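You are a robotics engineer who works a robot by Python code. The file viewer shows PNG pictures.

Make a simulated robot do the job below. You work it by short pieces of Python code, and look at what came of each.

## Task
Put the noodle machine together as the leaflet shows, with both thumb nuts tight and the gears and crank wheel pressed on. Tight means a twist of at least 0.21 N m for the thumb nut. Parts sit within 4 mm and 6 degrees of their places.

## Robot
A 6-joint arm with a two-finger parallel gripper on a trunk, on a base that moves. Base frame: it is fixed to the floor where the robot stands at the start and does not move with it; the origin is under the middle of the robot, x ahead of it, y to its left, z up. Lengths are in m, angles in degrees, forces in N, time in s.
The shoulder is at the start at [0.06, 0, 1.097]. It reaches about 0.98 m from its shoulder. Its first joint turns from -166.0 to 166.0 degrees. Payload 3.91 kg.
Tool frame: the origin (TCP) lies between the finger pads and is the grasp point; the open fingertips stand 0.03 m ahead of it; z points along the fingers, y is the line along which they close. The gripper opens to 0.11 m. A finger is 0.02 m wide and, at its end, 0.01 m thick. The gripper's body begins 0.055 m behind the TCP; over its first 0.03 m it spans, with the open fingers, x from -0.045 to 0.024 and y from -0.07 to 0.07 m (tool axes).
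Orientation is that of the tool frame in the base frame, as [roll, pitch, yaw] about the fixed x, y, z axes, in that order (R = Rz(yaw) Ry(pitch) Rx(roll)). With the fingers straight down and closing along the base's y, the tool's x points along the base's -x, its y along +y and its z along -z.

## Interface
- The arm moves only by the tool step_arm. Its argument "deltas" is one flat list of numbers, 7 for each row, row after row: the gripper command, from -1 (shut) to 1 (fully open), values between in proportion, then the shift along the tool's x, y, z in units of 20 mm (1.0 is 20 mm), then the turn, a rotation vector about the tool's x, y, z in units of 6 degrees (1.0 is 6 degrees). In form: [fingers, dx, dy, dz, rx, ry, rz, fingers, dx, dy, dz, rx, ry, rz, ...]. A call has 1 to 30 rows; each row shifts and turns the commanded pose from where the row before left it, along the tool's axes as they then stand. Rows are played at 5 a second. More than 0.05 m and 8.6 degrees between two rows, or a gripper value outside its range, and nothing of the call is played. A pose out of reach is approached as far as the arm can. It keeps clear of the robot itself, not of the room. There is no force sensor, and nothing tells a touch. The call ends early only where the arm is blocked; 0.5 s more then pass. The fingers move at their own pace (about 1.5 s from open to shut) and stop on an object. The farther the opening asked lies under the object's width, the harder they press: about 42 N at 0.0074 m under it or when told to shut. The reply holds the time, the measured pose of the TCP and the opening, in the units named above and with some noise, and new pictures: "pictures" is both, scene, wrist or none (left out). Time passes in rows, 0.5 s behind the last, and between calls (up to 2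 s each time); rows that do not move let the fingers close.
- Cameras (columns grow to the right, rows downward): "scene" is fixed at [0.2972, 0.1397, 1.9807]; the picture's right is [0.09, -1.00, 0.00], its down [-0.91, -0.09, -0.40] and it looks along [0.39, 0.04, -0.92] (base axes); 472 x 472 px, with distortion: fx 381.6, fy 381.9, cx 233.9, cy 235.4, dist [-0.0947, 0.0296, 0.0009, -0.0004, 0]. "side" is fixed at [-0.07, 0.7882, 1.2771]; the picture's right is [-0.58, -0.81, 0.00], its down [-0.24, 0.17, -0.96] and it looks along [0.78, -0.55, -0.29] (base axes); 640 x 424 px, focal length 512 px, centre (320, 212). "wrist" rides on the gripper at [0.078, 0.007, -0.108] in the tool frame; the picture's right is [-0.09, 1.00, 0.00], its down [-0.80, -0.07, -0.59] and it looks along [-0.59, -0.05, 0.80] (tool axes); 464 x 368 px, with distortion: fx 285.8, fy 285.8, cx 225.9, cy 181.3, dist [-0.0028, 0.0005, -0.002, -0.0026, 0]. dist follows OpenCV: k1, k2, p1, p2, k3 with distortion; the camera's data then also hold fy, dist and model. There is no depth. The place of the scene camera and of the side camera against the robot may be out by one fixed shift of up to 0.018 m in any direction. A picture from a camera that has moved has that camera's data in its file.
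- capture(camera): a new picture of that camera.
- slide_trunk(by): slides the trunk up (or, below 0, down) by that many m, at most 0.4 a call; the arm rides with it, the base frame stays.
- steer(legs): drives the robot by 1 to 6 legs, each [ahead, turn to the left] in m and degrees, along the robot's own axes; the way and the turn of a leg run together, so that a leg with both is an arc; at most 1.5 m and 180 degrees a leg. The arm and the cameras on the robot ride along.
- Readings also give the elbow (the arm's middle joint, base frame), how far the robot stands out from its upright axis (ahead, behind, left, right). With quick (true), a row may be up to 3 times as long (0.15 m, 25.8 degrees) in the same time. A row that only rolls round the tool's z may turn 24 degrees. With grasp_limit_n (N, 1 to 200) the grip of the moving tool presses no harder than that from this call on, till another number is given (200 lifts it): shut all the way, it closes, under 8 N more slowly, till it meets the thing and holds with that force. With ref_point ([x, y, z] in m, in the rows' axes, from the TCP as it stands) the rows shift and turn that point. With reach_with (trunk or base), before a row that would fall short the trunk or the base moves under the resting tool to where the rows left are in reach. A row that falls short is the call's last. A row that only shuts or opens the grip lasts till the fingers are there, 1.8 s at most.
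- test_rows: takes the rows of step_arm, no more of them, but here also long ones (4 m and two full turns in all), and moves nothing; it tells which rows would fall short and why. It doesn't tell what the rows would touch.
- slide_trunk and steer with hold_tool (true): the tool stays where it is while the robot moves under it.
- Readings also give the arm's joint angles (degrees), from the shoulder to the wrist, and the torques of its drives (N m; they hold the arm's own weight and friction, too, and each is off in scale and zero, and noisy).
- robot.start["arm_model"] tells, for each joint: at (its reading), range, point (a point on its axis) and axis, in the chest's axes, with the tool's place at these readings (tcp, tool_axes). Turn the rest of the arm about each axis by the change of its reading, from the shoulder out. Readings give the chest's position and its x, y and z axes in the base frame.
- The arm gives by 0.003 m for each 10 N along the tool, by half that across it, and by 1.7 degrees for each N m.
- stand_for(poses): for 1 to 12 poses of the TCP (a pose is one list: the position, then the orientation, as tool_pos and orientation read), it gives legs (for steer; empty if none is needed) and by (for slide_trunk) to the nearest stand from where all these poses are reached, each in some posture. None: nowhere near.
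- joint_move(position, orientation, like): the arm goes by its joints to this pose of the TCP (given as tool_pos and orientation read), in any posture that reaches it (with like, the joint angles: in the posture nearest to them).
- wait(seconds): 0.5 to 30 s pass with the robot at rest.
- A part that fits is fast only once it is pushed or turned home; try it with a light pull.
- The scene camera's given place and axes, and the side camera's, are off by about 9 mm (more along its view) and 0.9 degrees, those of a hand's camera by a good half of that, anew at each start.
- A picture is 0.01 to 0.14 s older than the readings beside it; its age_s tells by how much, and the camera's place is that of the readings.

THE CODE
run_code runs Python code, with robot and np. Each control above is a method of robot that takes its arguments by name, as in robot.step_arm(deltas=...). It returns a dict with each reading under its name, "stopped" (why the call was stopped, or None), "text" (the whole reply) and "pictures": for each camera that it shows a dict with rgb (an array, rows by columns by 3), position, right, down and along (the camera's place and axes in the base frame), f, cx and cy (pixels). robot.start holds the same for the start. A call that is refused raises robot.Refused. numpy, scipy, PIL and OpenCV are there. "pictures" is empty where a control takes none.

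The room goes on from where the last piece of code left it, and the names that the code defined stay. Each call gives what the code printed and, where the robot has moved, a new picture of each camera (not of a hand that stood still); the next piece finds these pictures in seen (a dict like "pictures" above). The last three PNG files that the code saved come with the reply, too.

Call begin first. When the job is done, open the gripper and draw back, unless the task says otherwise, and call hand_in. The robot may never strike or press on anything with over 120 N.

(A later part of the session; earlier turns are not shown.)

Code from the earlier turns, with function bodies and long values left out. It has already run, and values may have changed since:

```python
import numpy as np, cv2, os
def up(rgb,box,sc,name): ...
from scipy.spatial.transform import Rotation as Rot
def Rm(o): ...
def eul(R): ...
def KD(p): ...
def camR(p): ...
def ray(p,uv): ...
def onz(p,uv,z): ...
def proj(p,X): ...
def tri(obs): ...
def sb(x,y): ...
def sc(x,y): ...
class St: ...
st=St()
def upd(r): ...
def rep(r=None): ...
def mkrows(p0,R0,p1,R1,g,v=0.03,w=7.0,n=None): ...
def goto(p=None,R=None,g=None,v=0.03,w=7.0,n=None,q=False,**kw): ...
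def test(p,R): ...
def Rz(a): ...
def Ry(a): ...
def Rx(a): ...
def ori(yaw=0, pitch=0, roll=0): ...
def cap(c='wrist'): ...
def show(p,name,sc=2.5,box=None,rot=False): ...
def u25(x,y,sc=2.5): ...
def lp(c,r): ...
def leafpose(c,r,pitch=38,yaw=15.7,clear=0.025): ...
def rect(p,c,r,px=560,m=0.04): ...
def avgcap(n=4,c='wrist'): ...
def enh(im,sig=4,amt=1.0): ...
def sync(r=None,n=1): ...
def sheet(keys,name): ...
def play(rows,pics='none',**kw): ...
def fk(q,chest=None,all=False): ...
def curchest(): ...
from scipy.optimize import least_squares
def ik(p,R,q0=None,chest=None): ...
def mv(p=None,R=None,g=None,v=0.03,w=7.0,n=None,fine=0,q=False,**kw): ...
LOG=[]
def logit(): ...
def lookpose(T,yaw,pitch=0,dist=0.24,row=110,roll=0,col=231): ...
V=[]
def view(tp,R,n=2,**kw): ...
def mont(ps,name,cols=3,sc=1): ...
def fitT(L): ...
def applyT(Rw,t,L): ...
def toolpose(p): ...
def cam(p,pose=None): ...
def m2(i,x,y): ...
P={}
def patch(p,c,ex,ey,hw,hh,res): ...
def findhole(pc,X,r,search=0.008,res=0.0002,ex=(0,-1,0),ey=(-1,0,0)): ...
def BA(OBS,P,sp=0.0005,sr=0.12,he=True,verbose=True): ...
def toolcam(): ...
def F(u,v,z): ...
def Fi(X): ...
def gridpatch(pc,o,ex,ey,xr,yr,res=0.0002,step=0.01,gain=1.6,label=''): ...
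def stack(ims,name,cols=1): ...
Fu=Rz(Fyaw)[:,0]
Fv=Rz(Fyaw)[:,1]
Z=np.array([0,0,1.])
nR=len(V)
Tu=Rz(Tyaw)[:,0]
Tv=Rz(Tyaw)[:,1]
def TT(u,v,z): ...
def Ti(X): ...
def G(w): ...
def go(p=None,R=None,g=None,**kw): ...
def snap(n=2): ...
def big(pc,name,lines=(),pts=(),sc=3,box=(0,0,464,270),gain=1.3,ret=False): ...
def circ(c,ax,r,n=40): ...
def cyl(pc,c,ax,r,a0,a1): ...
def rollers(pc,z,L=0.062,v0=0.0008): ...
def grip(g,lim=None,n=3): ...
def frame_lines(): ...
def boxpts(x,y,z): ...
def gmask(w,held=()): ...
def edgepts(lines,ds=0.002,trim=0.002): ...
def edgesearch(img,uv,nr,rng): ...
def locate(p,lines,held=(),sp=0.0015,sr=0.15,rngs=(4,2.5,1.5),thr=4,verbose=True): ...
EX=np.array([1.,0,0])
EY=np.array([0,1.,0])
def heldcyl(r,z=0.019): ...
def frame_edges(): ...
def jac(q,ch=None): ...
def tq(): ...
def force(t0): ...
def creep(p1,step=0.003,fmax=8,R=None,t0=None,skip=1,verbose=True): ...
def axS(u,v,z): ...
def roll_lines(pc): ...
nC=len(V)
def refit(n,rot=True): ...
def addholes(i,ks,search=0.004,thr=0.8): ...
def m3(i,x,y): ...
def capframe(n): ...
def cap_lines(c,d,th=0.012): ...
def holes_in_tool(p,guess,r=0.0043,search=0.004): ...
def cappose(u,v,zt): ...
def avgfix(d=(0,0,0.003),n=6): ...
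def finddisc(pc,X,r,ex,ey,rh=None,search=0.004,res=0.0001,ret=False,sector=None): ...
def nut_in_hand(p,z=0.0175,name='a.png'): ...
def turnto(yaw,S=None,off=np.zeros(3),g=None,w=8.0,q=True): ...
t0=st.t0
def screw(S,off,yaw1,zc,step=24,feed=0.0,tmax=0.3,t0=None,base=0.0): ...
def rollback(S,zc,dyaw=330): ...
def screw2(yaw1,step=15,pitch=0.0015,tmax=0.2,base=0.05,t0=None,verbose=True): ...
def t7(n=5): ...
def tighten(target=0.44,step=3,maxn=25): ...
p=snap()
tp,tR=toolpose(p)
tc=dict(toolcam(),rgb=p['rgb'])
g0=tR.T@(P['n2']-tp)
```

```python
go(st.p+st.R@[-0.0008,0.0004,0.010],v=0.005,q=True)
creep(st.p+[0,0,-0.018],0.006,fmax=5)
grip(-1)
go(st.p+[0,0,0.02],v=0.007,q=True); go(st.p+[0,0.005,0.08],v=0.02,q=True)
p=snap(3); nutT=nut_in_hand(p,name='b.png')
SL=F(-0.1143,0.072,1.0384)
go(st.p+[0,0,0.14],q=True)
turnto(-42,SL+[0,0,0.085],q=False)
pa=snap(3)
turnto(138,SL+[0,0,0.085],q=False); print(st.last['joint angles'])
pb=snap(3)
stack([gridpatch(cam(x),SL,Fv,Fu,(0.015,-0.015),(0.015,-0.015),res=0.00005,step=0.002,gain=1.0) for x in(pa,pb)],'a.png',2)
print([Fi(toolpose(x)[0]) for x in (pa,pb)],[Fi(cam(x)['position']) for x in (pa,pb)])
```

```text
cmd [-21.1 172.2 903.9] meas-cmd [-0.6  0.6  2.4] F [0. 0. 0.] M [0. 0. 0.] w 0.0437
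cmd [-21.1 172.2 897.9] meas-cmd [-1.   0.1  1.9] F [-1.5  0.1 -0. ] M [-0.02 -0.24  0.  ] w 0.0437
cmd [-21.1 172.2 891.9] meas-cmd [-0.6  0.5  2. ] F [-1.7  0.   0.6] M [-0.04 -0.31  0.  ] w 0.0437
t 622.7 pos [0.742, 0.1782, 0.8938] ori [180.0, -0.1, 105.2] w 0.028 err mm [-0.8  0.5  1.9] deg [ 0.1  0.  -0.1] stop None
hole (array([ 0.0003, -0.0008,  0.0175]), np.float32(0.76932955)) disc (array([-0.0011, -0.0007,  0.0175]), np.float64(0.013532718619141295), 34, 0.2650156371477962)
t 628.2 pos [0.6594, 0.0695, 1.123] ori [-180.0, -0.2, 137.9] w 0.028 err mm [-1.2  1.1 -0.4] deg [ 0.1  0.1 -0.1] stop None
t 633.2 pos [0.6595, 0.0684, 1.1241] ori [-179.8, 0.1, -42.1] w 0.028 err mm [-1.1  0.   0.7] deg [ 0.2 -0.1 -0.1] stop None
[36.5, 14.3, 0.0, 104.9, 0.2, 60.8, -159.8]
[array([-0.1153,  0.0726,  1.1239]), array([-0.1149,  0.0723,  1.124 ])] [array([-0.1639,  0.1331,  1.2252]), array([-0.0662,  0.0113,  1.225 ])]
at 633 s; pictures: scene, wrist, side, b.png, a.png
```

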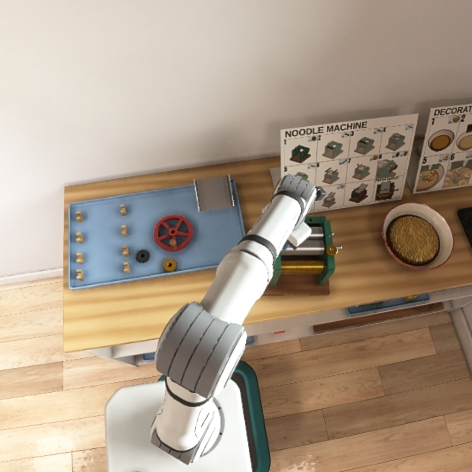

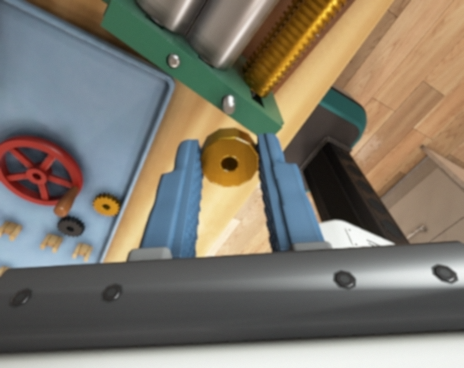

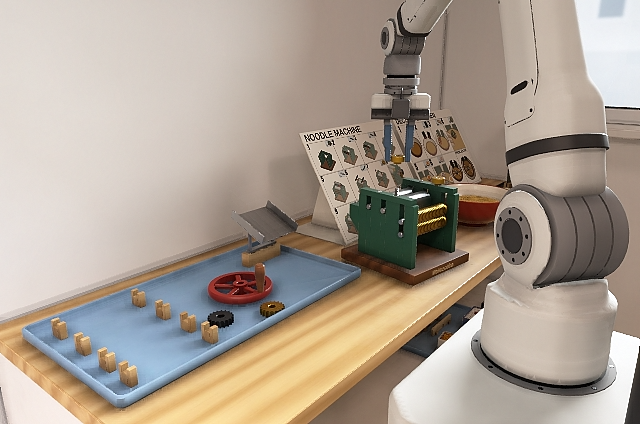

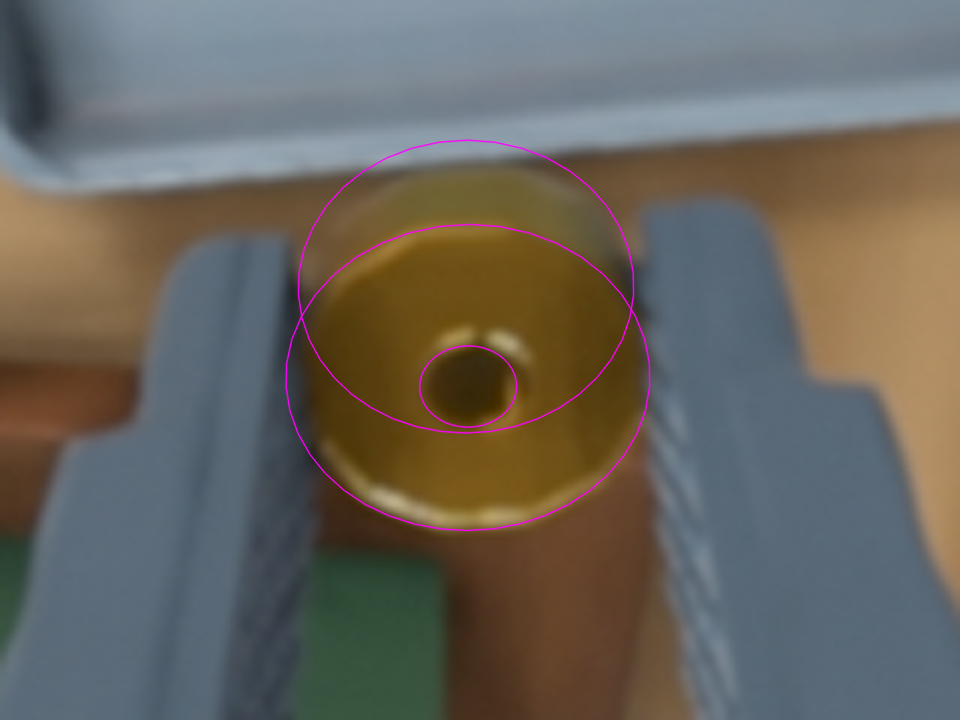

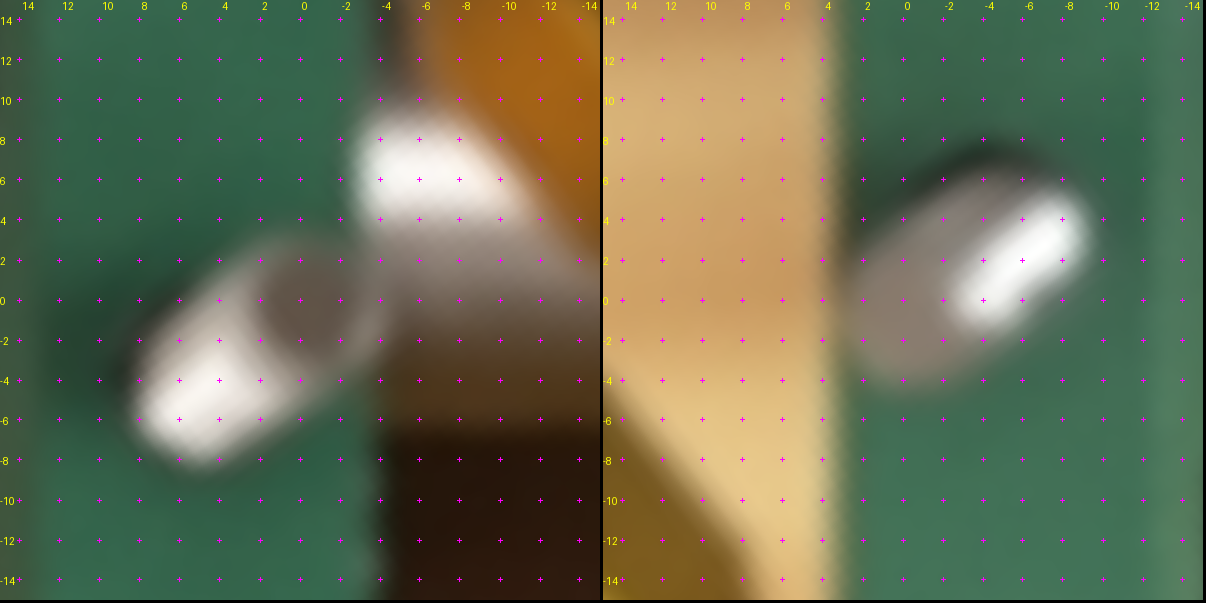

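```python
SL=F(-0.1140,0.0711,0); nOff=np.array([-0.0004,-0.0002,0])
turnto(138,SL+[0,0,1.095],nOff); turnto(138,SL+[0,0,1.077],nOff)
ok=creep(st.p+[0,0,-0.021],0.001,fmax=4.5); t0=st.t0
p=snap(3); nut_in_hand(p)
```

```text
cmd [-113.9   70.7 1076. ] meas-cmd [-0.4  0.2 -0.4] F [0. 0. 0.] M [0. 0. 0.] w 0.028
cmd [-113.9   70.7 1075. ] meas-cmd [-0.3  0.2  0.2] F [ 0.8 -0.3 -0.4] M [ 0.05  0.09 -0.01] w 0.028
cmd [-113.9   70.7 1074. ] meas-cmd [0.2 1.9 0.3] F [-0.   0.1 -0.3] M [-0.04 -0.03  0.01] w 0.028
cmd [-113.9   70.7 1073. ] meas-cmd [-1.8 -0.4  1.7] F [ 0.7  0.5 -1. ] M [-0.12  0.06  0.01] w 0.028
cmd [-113.9   70.7 1072. ] meas-cmd [-1.8 -0.4  2.4] F [0.1 0.3 0.4] M [-0.03  0.01 -0.01] w 0.028
cmd [-113.9   70.7 1071. ] meas-cmd [ 0.1  0.1 -0. ] F [-0.4  0.9 -0.2] M [-0.11 -0.12  0.  ] w 0.028
cmd [-113.9   70.7 1070. ] meas-cmd [-1.6  1.7  1. ] F [ 1.4  1.3 -0.6] M [-0.17  0.17  0.  ] w 0.028
cmd [-113.9   70.7 1069. ] meas-cmd [-1.6  1.7  1.9] F [ 0.1  0.  -1.4] M [ 0.12 -0.14 -0.  ] w 0.028
cmd [-113.9   70.7 1068. ] meas-cmd [-1.2  1.   2. ] F [-0.9  1.6  0. ] M [-0.35 -0.15  0.  ] w 0.028
cmd [-113.9   70.7 1067. ] meas-cmd [-0.6  0.2  0.6] F [ 0.9 -1.3  0.6] M [0.15 0.06 0.02] w 0.028
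cmd [-113.9   70.7 1066. ] meas-cmd [ 0.1  0.5 -0.2] F [ 0.5 -0.1 -0.5] M [-0.09 -0.    0.  ] w 0.028
cmd [-113.9   70.7 1065. ] meas-cmd [0.1 0.5 0.7] F [ 0.7  0.4 -1.1] M [-0.16 -0.   -0.01] w 0.028
cmd [-113.9   70.7 1064. ] meas-cmd [-1.   0.2 -0. ] F [ 0.5  0.1 -0.6] M [-0.04 -0.05  0.02] w 0.028
cmd [-113.9   70.7 1063. ] meas-cmd [-1.   0.2  0.9] F [ 1.1  0.1 -1.2] M [-0.07  0.02  0.01] w 0.028
cmd [-113.9   70.7 1062. ] meas-cmd [-1.4  1.4  0.6] F [ 0.1  0.7 -0.2] M [-0.18 -0.09 -0.01] w 0.028
cmd [-113.9   70.7 1061. ] meas-cmd [-2.1  1.8  1.2] F [-0.2  0.6 -0.3] M [-0.07 -0.33  0.05] w 0.028
cmd [-113.9   70.7 1060. ] meas-cmd [-2.1  1.8  2.2] F [ 0.5  0.  -3.9] M [-0.07 -0.07 -0.01] w 0.028
cmd [-113.9   70.7 1059. ] meas-cmd [-2.1  1.8  3.2] F [ 0.7  0.2 -6.2] M [-0.11  0.02  0.  ] w 0.028
contact
hole (array([ 0.0005, -0.    ,  0.0175]), np.float32(0.97808075)) disc (array([ 0.0015, -0.0001,  0.0175]), np.float64(0.015102038113443548), 34, 0.3283293794000305)
at 643 s; pictures: scene, wrist, side, a.png
```

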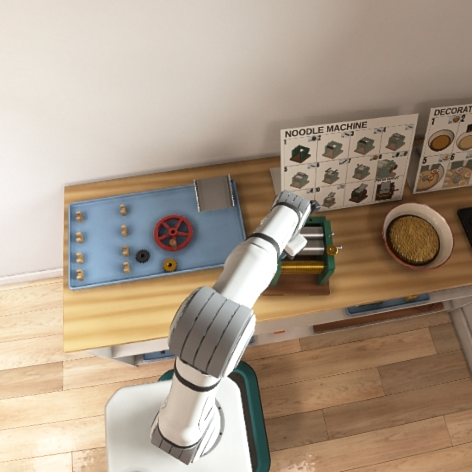

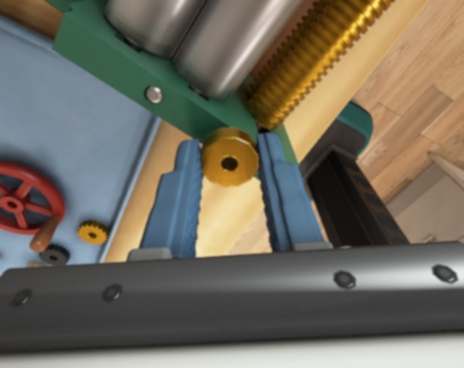

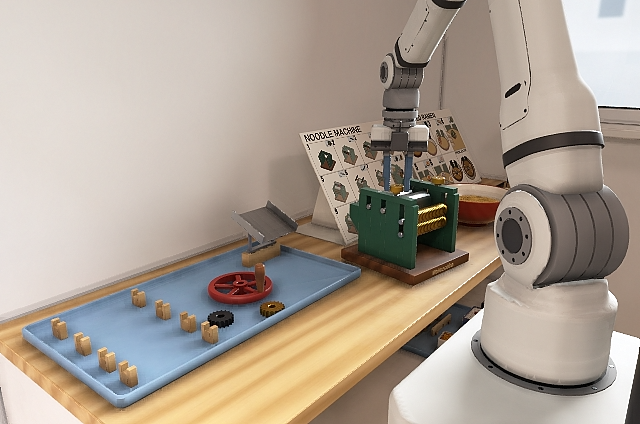

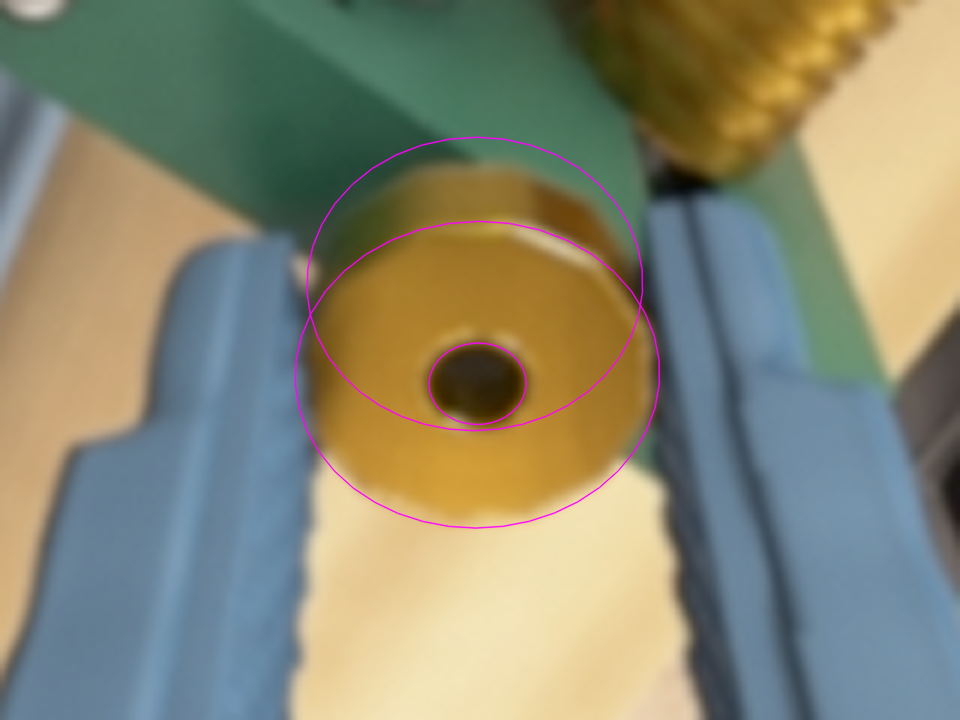

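```python
ok=screw2(138-325,step=22.5,pitch=0.0012,t0=t0)
z0=st.p.copy()
for dz in (0.002,0.004,0.005,0.002):
    r=go(z0+[0,0,dz],n=1,q=True); print(dz,st.mp[2],force(t0)[:3])
```

```text
yaw 116 J7 -137.7 zc 1059.0 zm 1062.1 T7 0.06 lag 0.2 F [ 0.4  0.8 -4.9] w 0.028
yaw 93 J7 -115.3 zc 1059.0 zm 1062.0 T7 0.1 lag 0.4 F [ 2.2  0.4 -3.2] w 0.028
yaw 70 J7 -92.5 zc 1059.0 zm 1061.9 T7 0.06 lag -0.0 F [ 2.6  0.7 -2.9] w 0.028
yaw 48 J7 -70.0 zc 1059.0 zm 1061.8 T7 0.02 lag 0.2 F [ 2.6  0.6 -5.1] w 0.028
yaw 26 J7 -47.4 zc 1059.0 zm 1061.8 T7 0.05 lag 0.1 F [ 3.1  0.2 -4.9] w 0.028
yaw 3 J7 -24.7 zc 1058.6 zm 1061.7 T7 0.11 lag -0.1 F [-0.1  0.3 -5.1] w 0.028
yaw -20 J7 -2.5 zc 1058.6 zm 1061.8 T7 0.01 lag 0.3 F [ 0.2  0.2 -5. ] w 0.028
yaw -42 J7 20.2 zc 1058.6 zm 1061.7 T7 0.15 lag -0.1 F [ 2.  -1.2 -4.8] w 0.028
yaw -64 J7 42.5 zc 1058.6 zm 1061.6 T7 0.05 lag 0.1 F [ 3.1 -1.9 -5.6] w 0.028
yaw -87 J7 65.1 zc 1058.6 zm 1061.6 T7 0.06 lag -0.0 F [ 1.2 -2.4 -3.5] w 0.028
yaw -110 J7 87.6 zc 1058.2 zm 1061.5 T7 0.09 lag 0.0 F [ 0.2 -2.4 -5.2] w 0.028
yaw -132 J7 110.2 zc 1058.2 zm 1061.4 T7 0.01 lag 0.1 F [ 3.1  0.4 -3.1] w 0.028
yaw -154 J7 132.7 zc 1058.2 zm 1061.3 T7 0.11 lag 0.1 F [ 2.7  0.6 -3.1] w 0.028
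yaw -177 J7 155.3 zc 1058.2 zm 1061.5 T7 0.04 lag -0.0 F [ 2.3  0.7 -2.4] w 0.028
yaw -187 J7 165.2 zc 1058.2 zm 1061.5 T7 -0.01 lag 0.1 F [ 3.  -1.8 -2.7] w 0.028
0.002 1.0615 [5.8031 1.3758 1.9712]
0.004 1.0615 [1.447  0.6019 4.3913]
0.005 1.0615 [2.1974 1.0279 6.4763]
0.002 1.0615 [ 3.9575  0.4213 -1.4388]
at 659 s; pictures: scene, wrist, side
```

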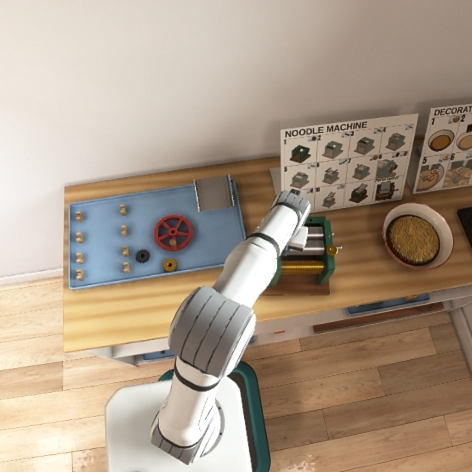

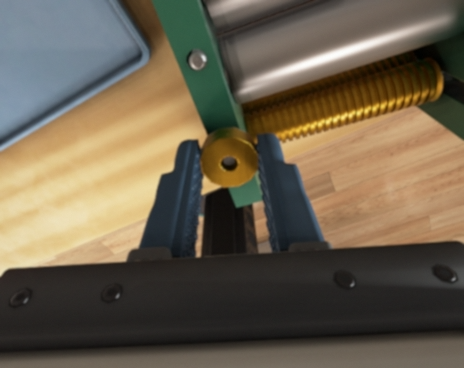

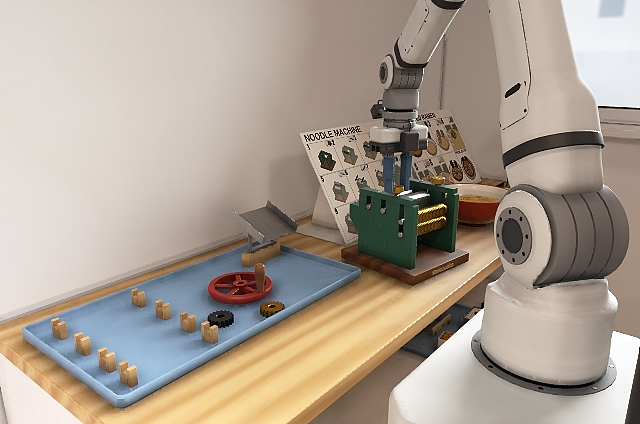

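```python
SL=SL+[-0.0005,0,0]
zc=1.059
for k in range(4):
    rollback(SL,zc)
    print('z meas',st.mp[2],'J7',st.last['joint angles'][6])
    grip(-1,lim=20)
    ok=screw2(-187,step=15,pitch=0.00125,t0=t0,verbose=False,tmax=0.17); rep()
    zc=st.p[2]
    if not ok: break
p=snap(3); nut_in_hand(p)
```

```text
t 659.6 pos [0.6604, 0.0685, 1.0604] ori [179.9, 0.1, -7.2] w 0.0442 err mm [-0.7  1.4  0.2] deg [-0.1  0.1 -0.2] stop None
z meas 1.0599 J7 -165.0
t 665.9 pos [0.6605, 0.0693, 1.0597] ori [-179.8, -0.2, -37.0] w 0.0287 err mm [0.  1.8 0.7] deg [ 0.  -0.3  0. ] stop None
t 683.4 pos [0.6595, 0.0674, 1.0577] ori [-179.9, 0.0, -6.8] w 0.0287 err mm [-1.  -0.1 -0.5] deg [ 0.1 -0.   0.2] stop None
t 684.7 pos [0.66, 0.068, 1.0581] ori [-179.9, 0.0, -6.8] w 0.0446 err mm [-0.5  0.5 -0.1] deg [ 0.1 -0.   0.2] stop None
z meas 1.0598 J7 -165.3
t 690.2 pos [0.6601, 0.0685, 1.0601] ori [-179.7, -0.2, -36.8] w 0.0284 err mm [-0.4  1.   1.9] deg [ 0.1 -0.3  0.2] stop None
t 706.6 pos [0.659, 0.0676, 1.058] ori [180.0, 0.1, -7.0] w 0.0284 err mm [-1.5  0.1  0.6] deg [ 0.   0.1 -0. ] stop None
t 707.3 pos [0.6601, 0.0672, 1.0582] ori [180.0, 0.1, -7.0] w 0.0445 err mm [-0.4 -0.3  0.8] deg [ 0.   0.1 -0. ] stop None
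z meas 1.0582 J7 -165.3
t 713.0 pos [0.6594, 0.0688, 1.0585] ori [180.0, 0.3, -36.8] w 0.0283 err mm [-1.1  1.3  1.1] deg [0.2 0.2 0.2] stop None
t 730.2 pos [0.6602, 0.0681, 1.0565] ori [-180.0, 0.2, -6.7] w 0.0283 err mm [-0.3  0.6 -0.1] deg [0.  0.2 0.3] stop None
t 731.6 pos [0.6613, 0.0678, 1.0588] ori [-179.8, -0.4, -6.7] w 0.0443 err mm [0.8 0.3 2.2] deg [ 0.2 -0.4  0.3] stop None
z meas 1.0585 J7 -165.3
t 737.3 pos [0.6612, 0.0677, 1.0584] ori [-179.9, 0.3, -37.1] w 0.0284 err mm [0.7 0.2 1.8] deg [ 0.3  0.2 -0.1] stop None
yaw -7 J7 -15.1 zc 1056.2 zm 1056.6 T7 0.18 lag 0.2 F [0.3 0.7 5.3] w 0.0284
yaw -22 J7 -0.2 zc 1056.2 zm 1056.6 T7 0.23 lag 0.5 F [4.1 0.4 3. ] w 0.0284
stop
t 746.0 pos [0.6597, 0.0685, 1.0566] ori [-179.9, 0.1, 158.5] w 0.0284 err mm [-0.8  1.   0.4] deg [-0.1 -0.1  0.5] stop None
hole (array([-0.    , -0.0008,  0.0175]), np.float32(0.3611543)) disc (array([-0.0006,  0.0008,  0.0175]), np.float64(0.013687719257661915), 33, 0.2469943911977604)
at 746 s; pictures: scene, wrist, side, a.png
```

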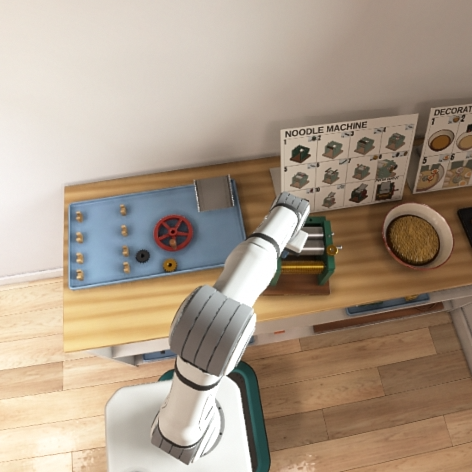

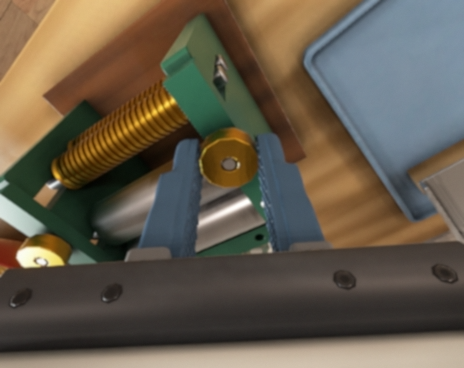

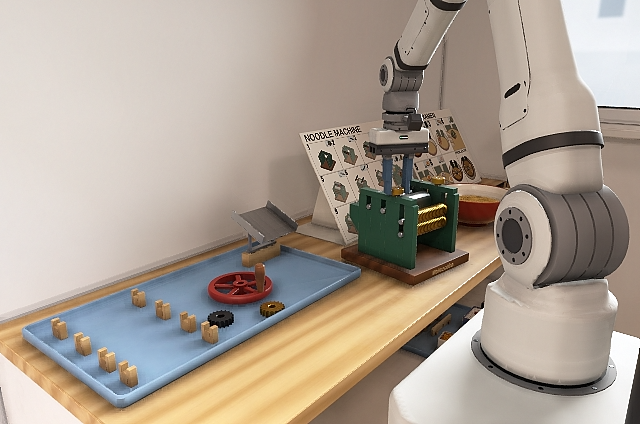

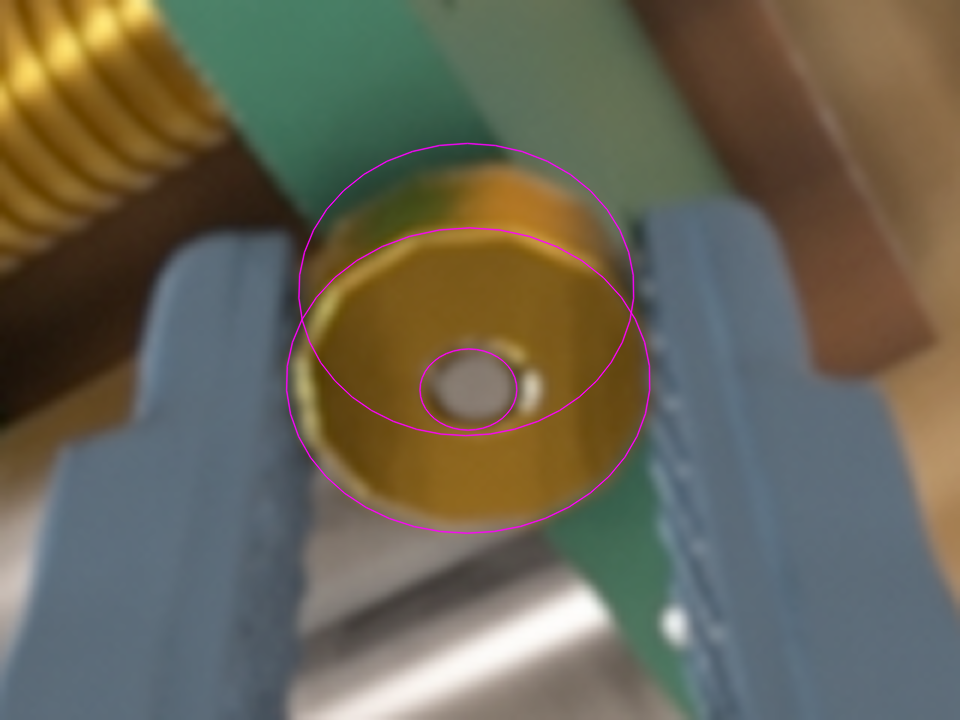

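```python
grip(-1,lim=28,n=2)
for i in range(12):
    r=play([[st.g,0,0,0,0,0,1.0]]); st.yaw-=6; t_=r['joint torques'][6]; m=t7(3)
    print('yaw',st.yaw,'T7',t_,'rest %.3f'%m,'w',r['width'])
    if m>0.37 or (t_>0.52 and m>0.31): break
print(t7(8))
p=snap(3); nut_in_hand(p)
```

```text
t 746.6 pos [0.6597, 0.0685, 1.0566] ori [-179.9, 0.0, 158.1] w 0.0284 err mm [-0.8  1.   0.4] deg [-0.1  0.   0.1] stop None
yaw -28.0 T7 0.38 rest 0.227 w 0.0284
yaw -34.0 T7 0.37 rest 0.270 w 0.0284
yaw -40.0 T7 0.39 rest 0.260 w 0.0284
yaw -46.0 T7 0.32 rest 0.287 w 0.0284
yaw -52.0 T7 0.4 rest 0.283 w 0.0284
yaw -58.0 T7 0.46 rest 0.387 w 0.0285
0.20875
hole (array([-0.0004, -0.0007,  0.0175]), np.float32(0.37015778)) disc (array([ 0.0018, -0.0001,  0.0175]), np.float64(0.01486764333378797), 33, 0.15369748998934712)
at 758 s; pictures: scene, wrist, side, a.png
```

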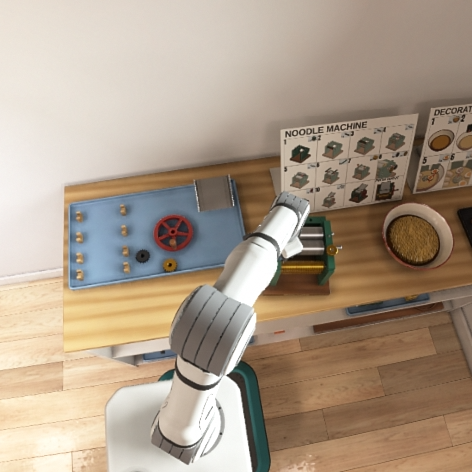

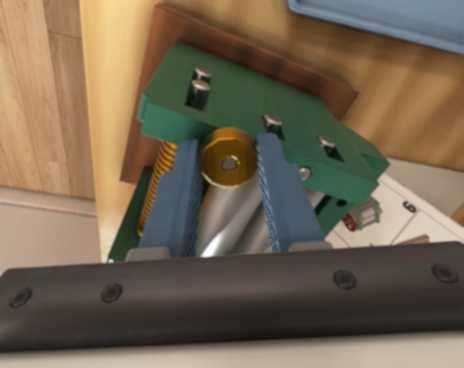

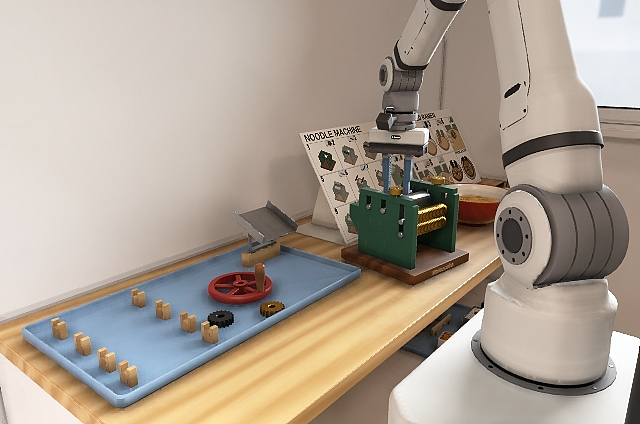

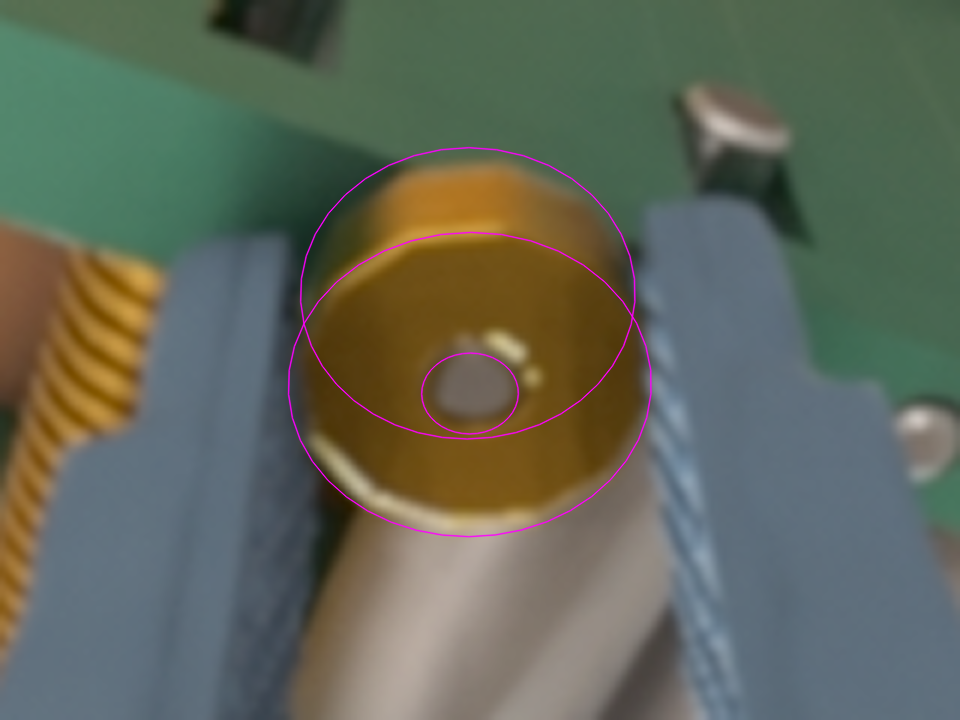

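```python
for i in range(4):
    r=play([[st.g,0,0,0,0,0,0.75]]); st.yaw-=4.5; print('yaw',st.yaw,'T7',r['joint torques'][6],'w',r['width'])
p=snap(2); nut_in_hand(p,name='b.png')
grip(G(0.044),lim=200,n=2)
go(st.p+[0,0,0.03],v=0.01,q=True); go(st.p+[0,0,0.04],g=1,q=True)
tp,R=lookpose(F(-.10,.0,1.02),-84,35,0.27,row=95); print(Fi(tp),ik(tp,R))
go(tp+[0,0,0.01],R,q=True); p=snap(3); pc=cam(p); big(pc,'a.png',[circ(F(-.1145,s_*.072,z),Z,.015) for s_ in(1,-1) for z in(1.0384,)]+roll_lines(pc)[-8:],sc=3)
```

```text
yaw -62.5 T7 0.47 w 0.0285
yaw -67.0 T7 0.48 w 0.0285
yaw -71.5 T7 0.49 w 0.0285
yaw -76.0 T7 0.5 w 0.0285
hole (array([-0.0006, -0.0003,  0.0175]), np.float32(0.45085183)) disc (array([ 0.0002, -0.0016,  0.0175]), np.float64(0.014261146767477475), 34, 0.4853834889104092)
t 761.0 pos [0.6601, 0.0685, 1.056] ori [180.0, -0.1, 104.2] w 0.0444 err mm [-0.4  1.  -0.2] deg [0.1 0.  0.2] stop None
[-0.1026  0.0992  1.137 ] (array([ 18.8197,  11.2357,   0.    , 113.4695, -42.5081,  56.6605, 104.3996]), np.float64(3.8856358672777057e-13))
at 765 s; pictures: scene, wrist, side, b.png, a.png
```

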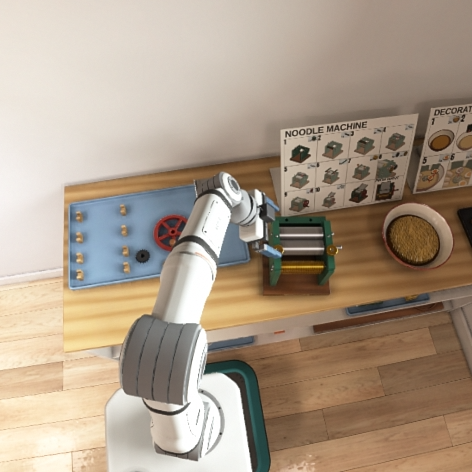

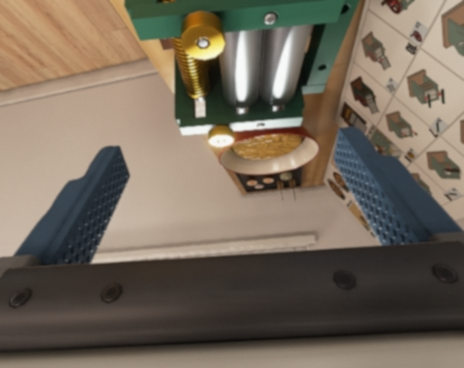

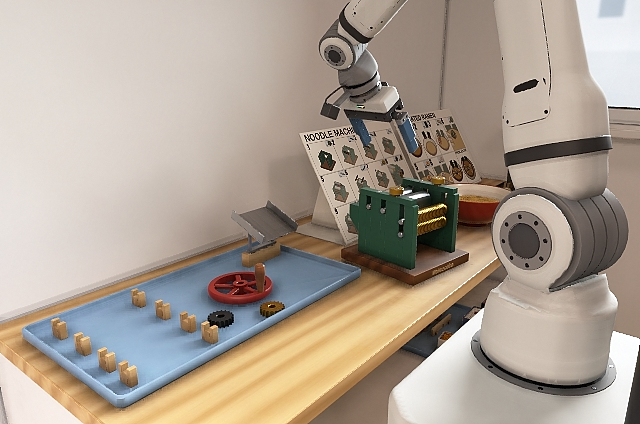

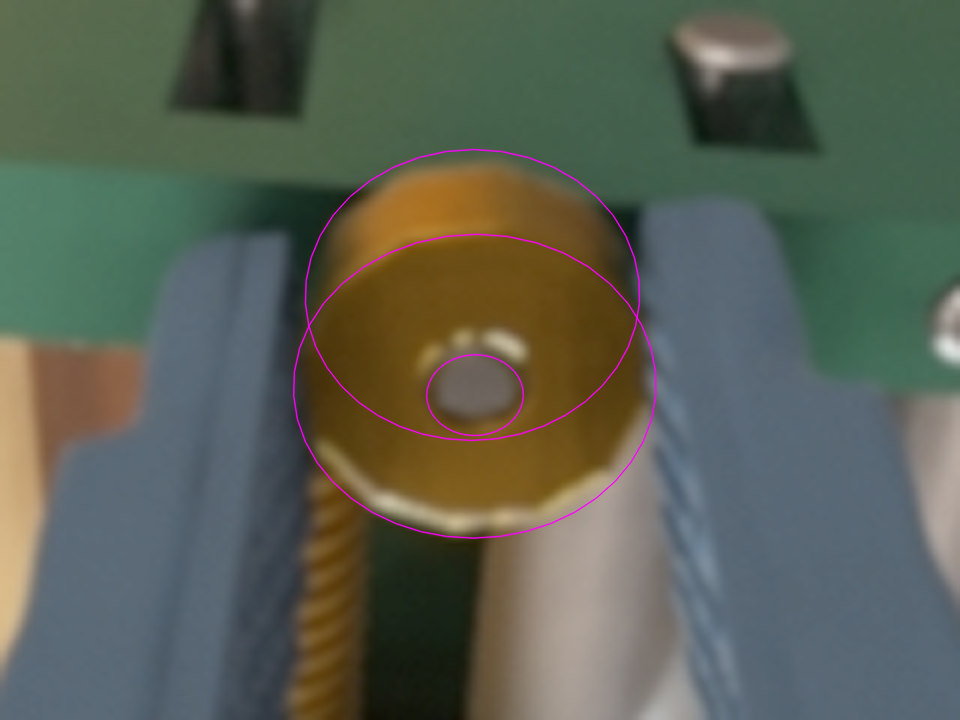

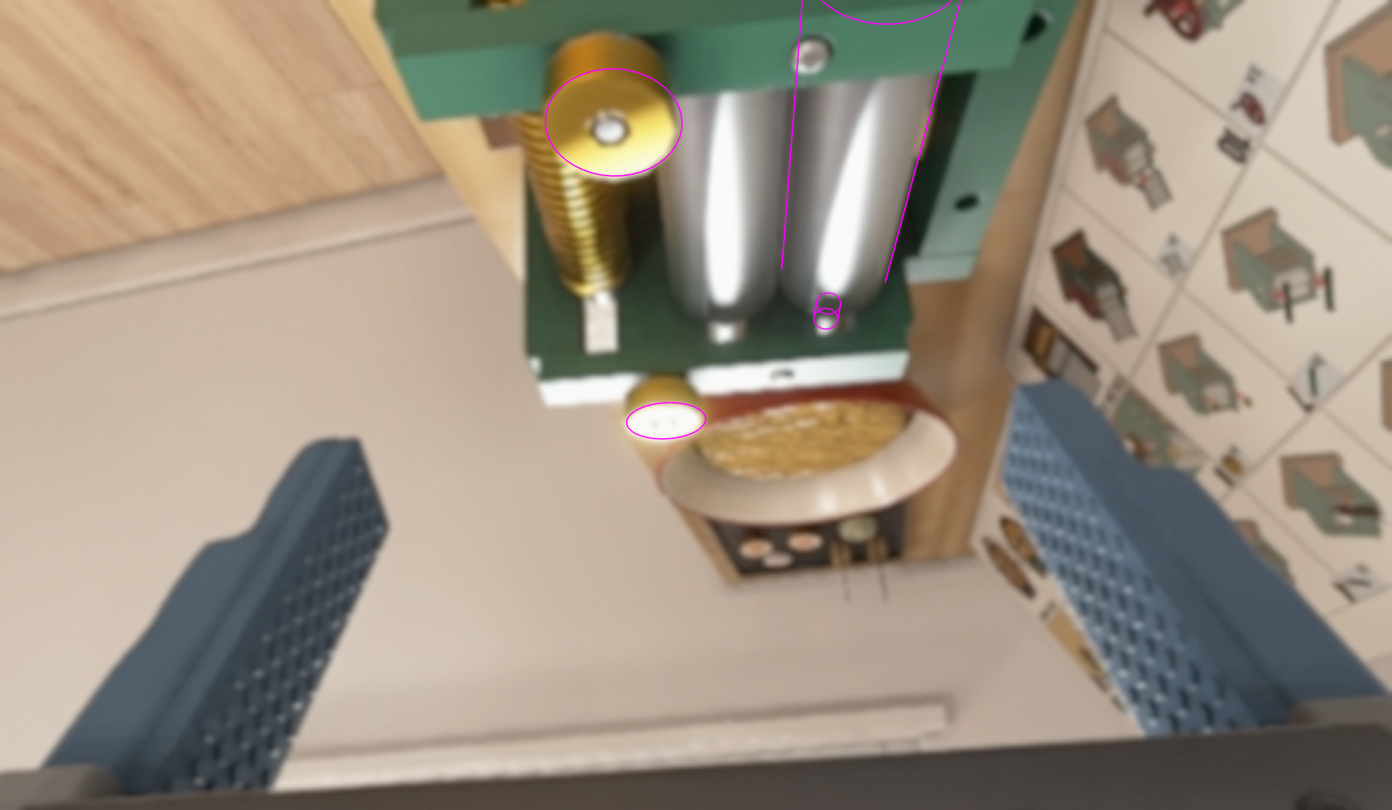

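```python
st.yaw=-84
go([0.66,-0.05,1.17],ori(-60,10),q=True)
nB=len(V)
for T,yaw,pitch,dist in [([0.77,-0.36,0.90],-60,10,0.40),([0.70,-0.22,0.92],-10,-5,0.36)]:
    tp,R=lookpose(T,yaw,pitch,dist); q,e_=ik(tp,R); print(yaw,tp,round(e_,2),q)
    if e_<0.1: view(tp,R,n=3)
stack([big(cam(v),'',sc=2.5,ret=True) for v in V[nB:]],'a.png')
```

```text
-60 [ 0.7087 -0.2546  1.1505] 0.0 [59.4057 41.7894  0.     57.2465 -2.7439 71.3467 15.9152]
t 768.4 pos [0.7086, -0.2547, 1.1509] ori [179.8, 9.7, 120.0] w 0.1098 err mm [-0.1 -0.1  0.4] deg [ 0.4 -0.   0. ] stop None
-10 [ 0.6597 -0.2137  1.1554] 0.0 [ 59.7881  38.8611   0.      61.3234  -2.8782  83.9239 -34.7195]
t 770.5 pos [0.6586, -0.2133, 1.1547] ori [179.7, -5.0, 170.2] w 0.1098 err mm [-1.1  0.4 -0.7] deg [ 0.3 -0.1  0.2] stop None
at 770 s; pictures: scene, wrist, side, a.png
```

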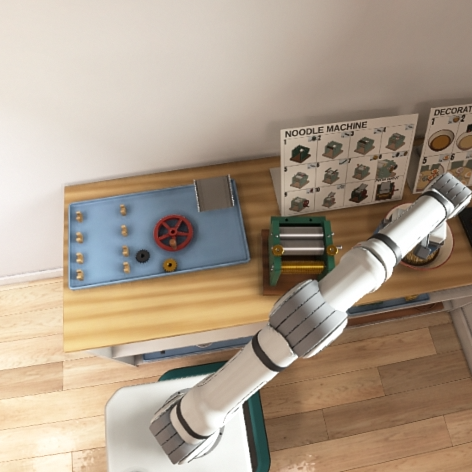

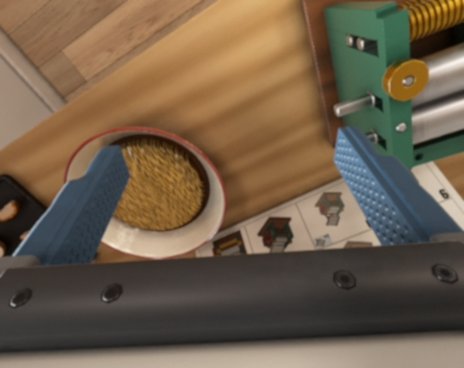

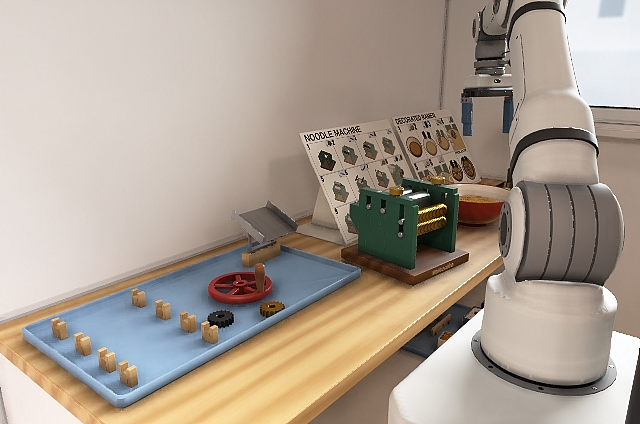

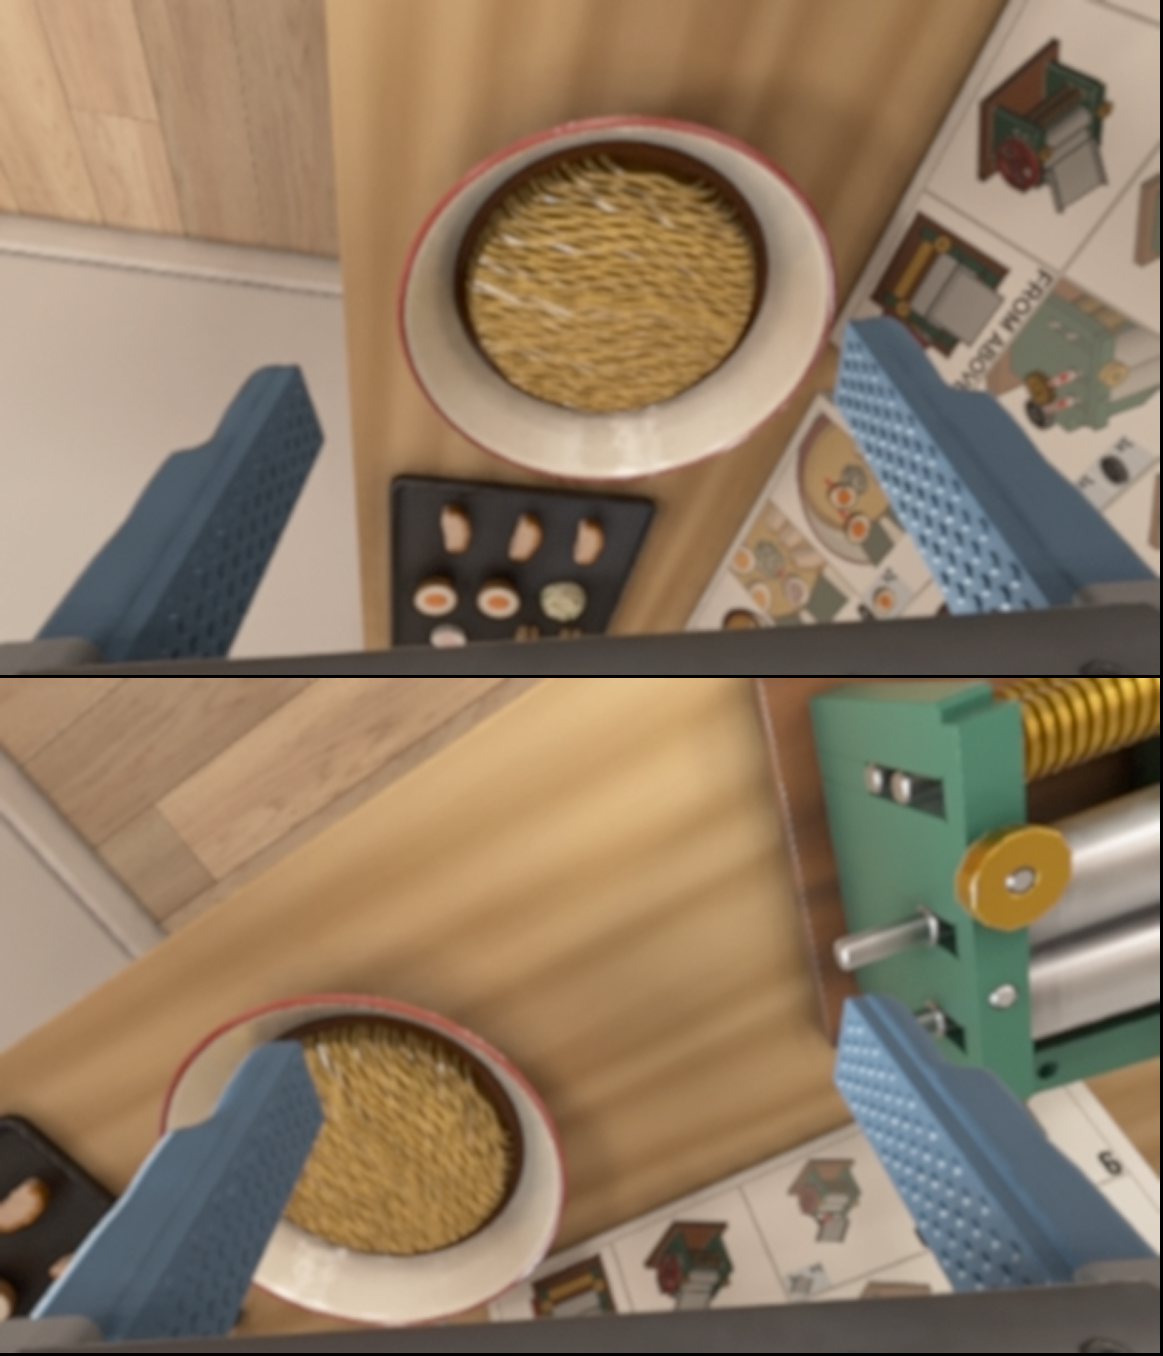

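```python
o1=[u25(*a) for a in[(620,115),(399,310),(620,479),(834,290),(470,172),(760,163),(470,430),(770,420)]]
o2=[u25(a,b-678) for a,b in[(345,994),(162,1120),(565,1180),(400,1324),(480,1042),(230,1020),(520,1280)]]
o3=[u25(a,b,3) for a,b in[(958,443),(660,475),(800,524)]]
cs=[cam(V[nB]),cam(V[nB+1]),cam(V[nB-1])]
def f(x): return np.array([np.linalg.norm(onz(c_,uv,x[2])[:2]-x[:2])-x[3] for c_,o in zip(cs,(o1,o2,o3)) for uv in o])
o=least_squares(f,[0.78,-0.38,0.92,0.11]); BOWL=o.x; print(BOWL,Fi(BOWL[:3]),np.round(o.fun*1e3,1))
E=[onz(cs[0],u25(326,10),0.855),onz(cs[0],u25(364,640),0.855),onz(cs[1],u25(10,1050-678),0.855),onz(cs[1],u25(530,690-678),0.855)]
print(E,[Ti(e_) for e_ in E], 'robot',Ti([0.1595,0.2305,0]))
init={'htop':[(1,748,78),(4,781,377),(5,1145,295),(7,627,678)]}
for k,o in init.items():
    P[k],e_=tri([(cam(V[i]),m2(i,x,y)) for i,x,y in o]); print(k,P[k],P[k]-P['hub'],np.round(e_,4))
stack([gridpatch(cam(V[i]),P['hub']*[1,1,0]+[0,0,0.873],Tv,Tu,(0.072,-0.072),(0.072,-0.072),res=0.00022,gain=1.2,label=str(i)) for i in(4,5,7,nC+1)],'a.png',2)
stack([gridpatch(cam(V[i]),P[k],Tv,Tu,(0.04,-0.04),(0.04,-0.04),res=0.00018,step=0.005,gain=1.4,label=str(i)) for k,ii in(('gb',(0,4,nR)),('gy',(1,7,nC+1))) for i in ii],'b.png',3)
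```

```text
[ 0.791  -0.3616  0.9407  0.1093] [-0.0296 -0.3692  0.9407] [ 1.4  0.   1.4  0.5  0.5 -2.2 -5.4  2.1  2.   0.9 -1.  -0.6 -0.1  2.  -1.5  0.6 -1.6  0.8]
[array([ 0.6152, -0.3055,  0.855 ]), array([ 0.7727, -0.8759,  0.855 ]), array([ 0.6904, -0.5799,  0.855 ]), array([ 0.5887, -0.2133,  0.855 ])] [array([-0.2191, -0.8567,  0.855 ]), array([-0.2177, -1.4483,  0.855 ]), array([-0.219 , -1.1411,  0.855 ]), array([-0.2203, -0.7607,  0.855 ])] robot [-0.5172 -0.2194  0.    ]
htop [0.6964 0.3721 0.9217] [-0.0532 -0.0145  0.0432] [0.0006 0.0001 0.0006 0.0004]
at 770 s; pictures: a.png, b.png
```

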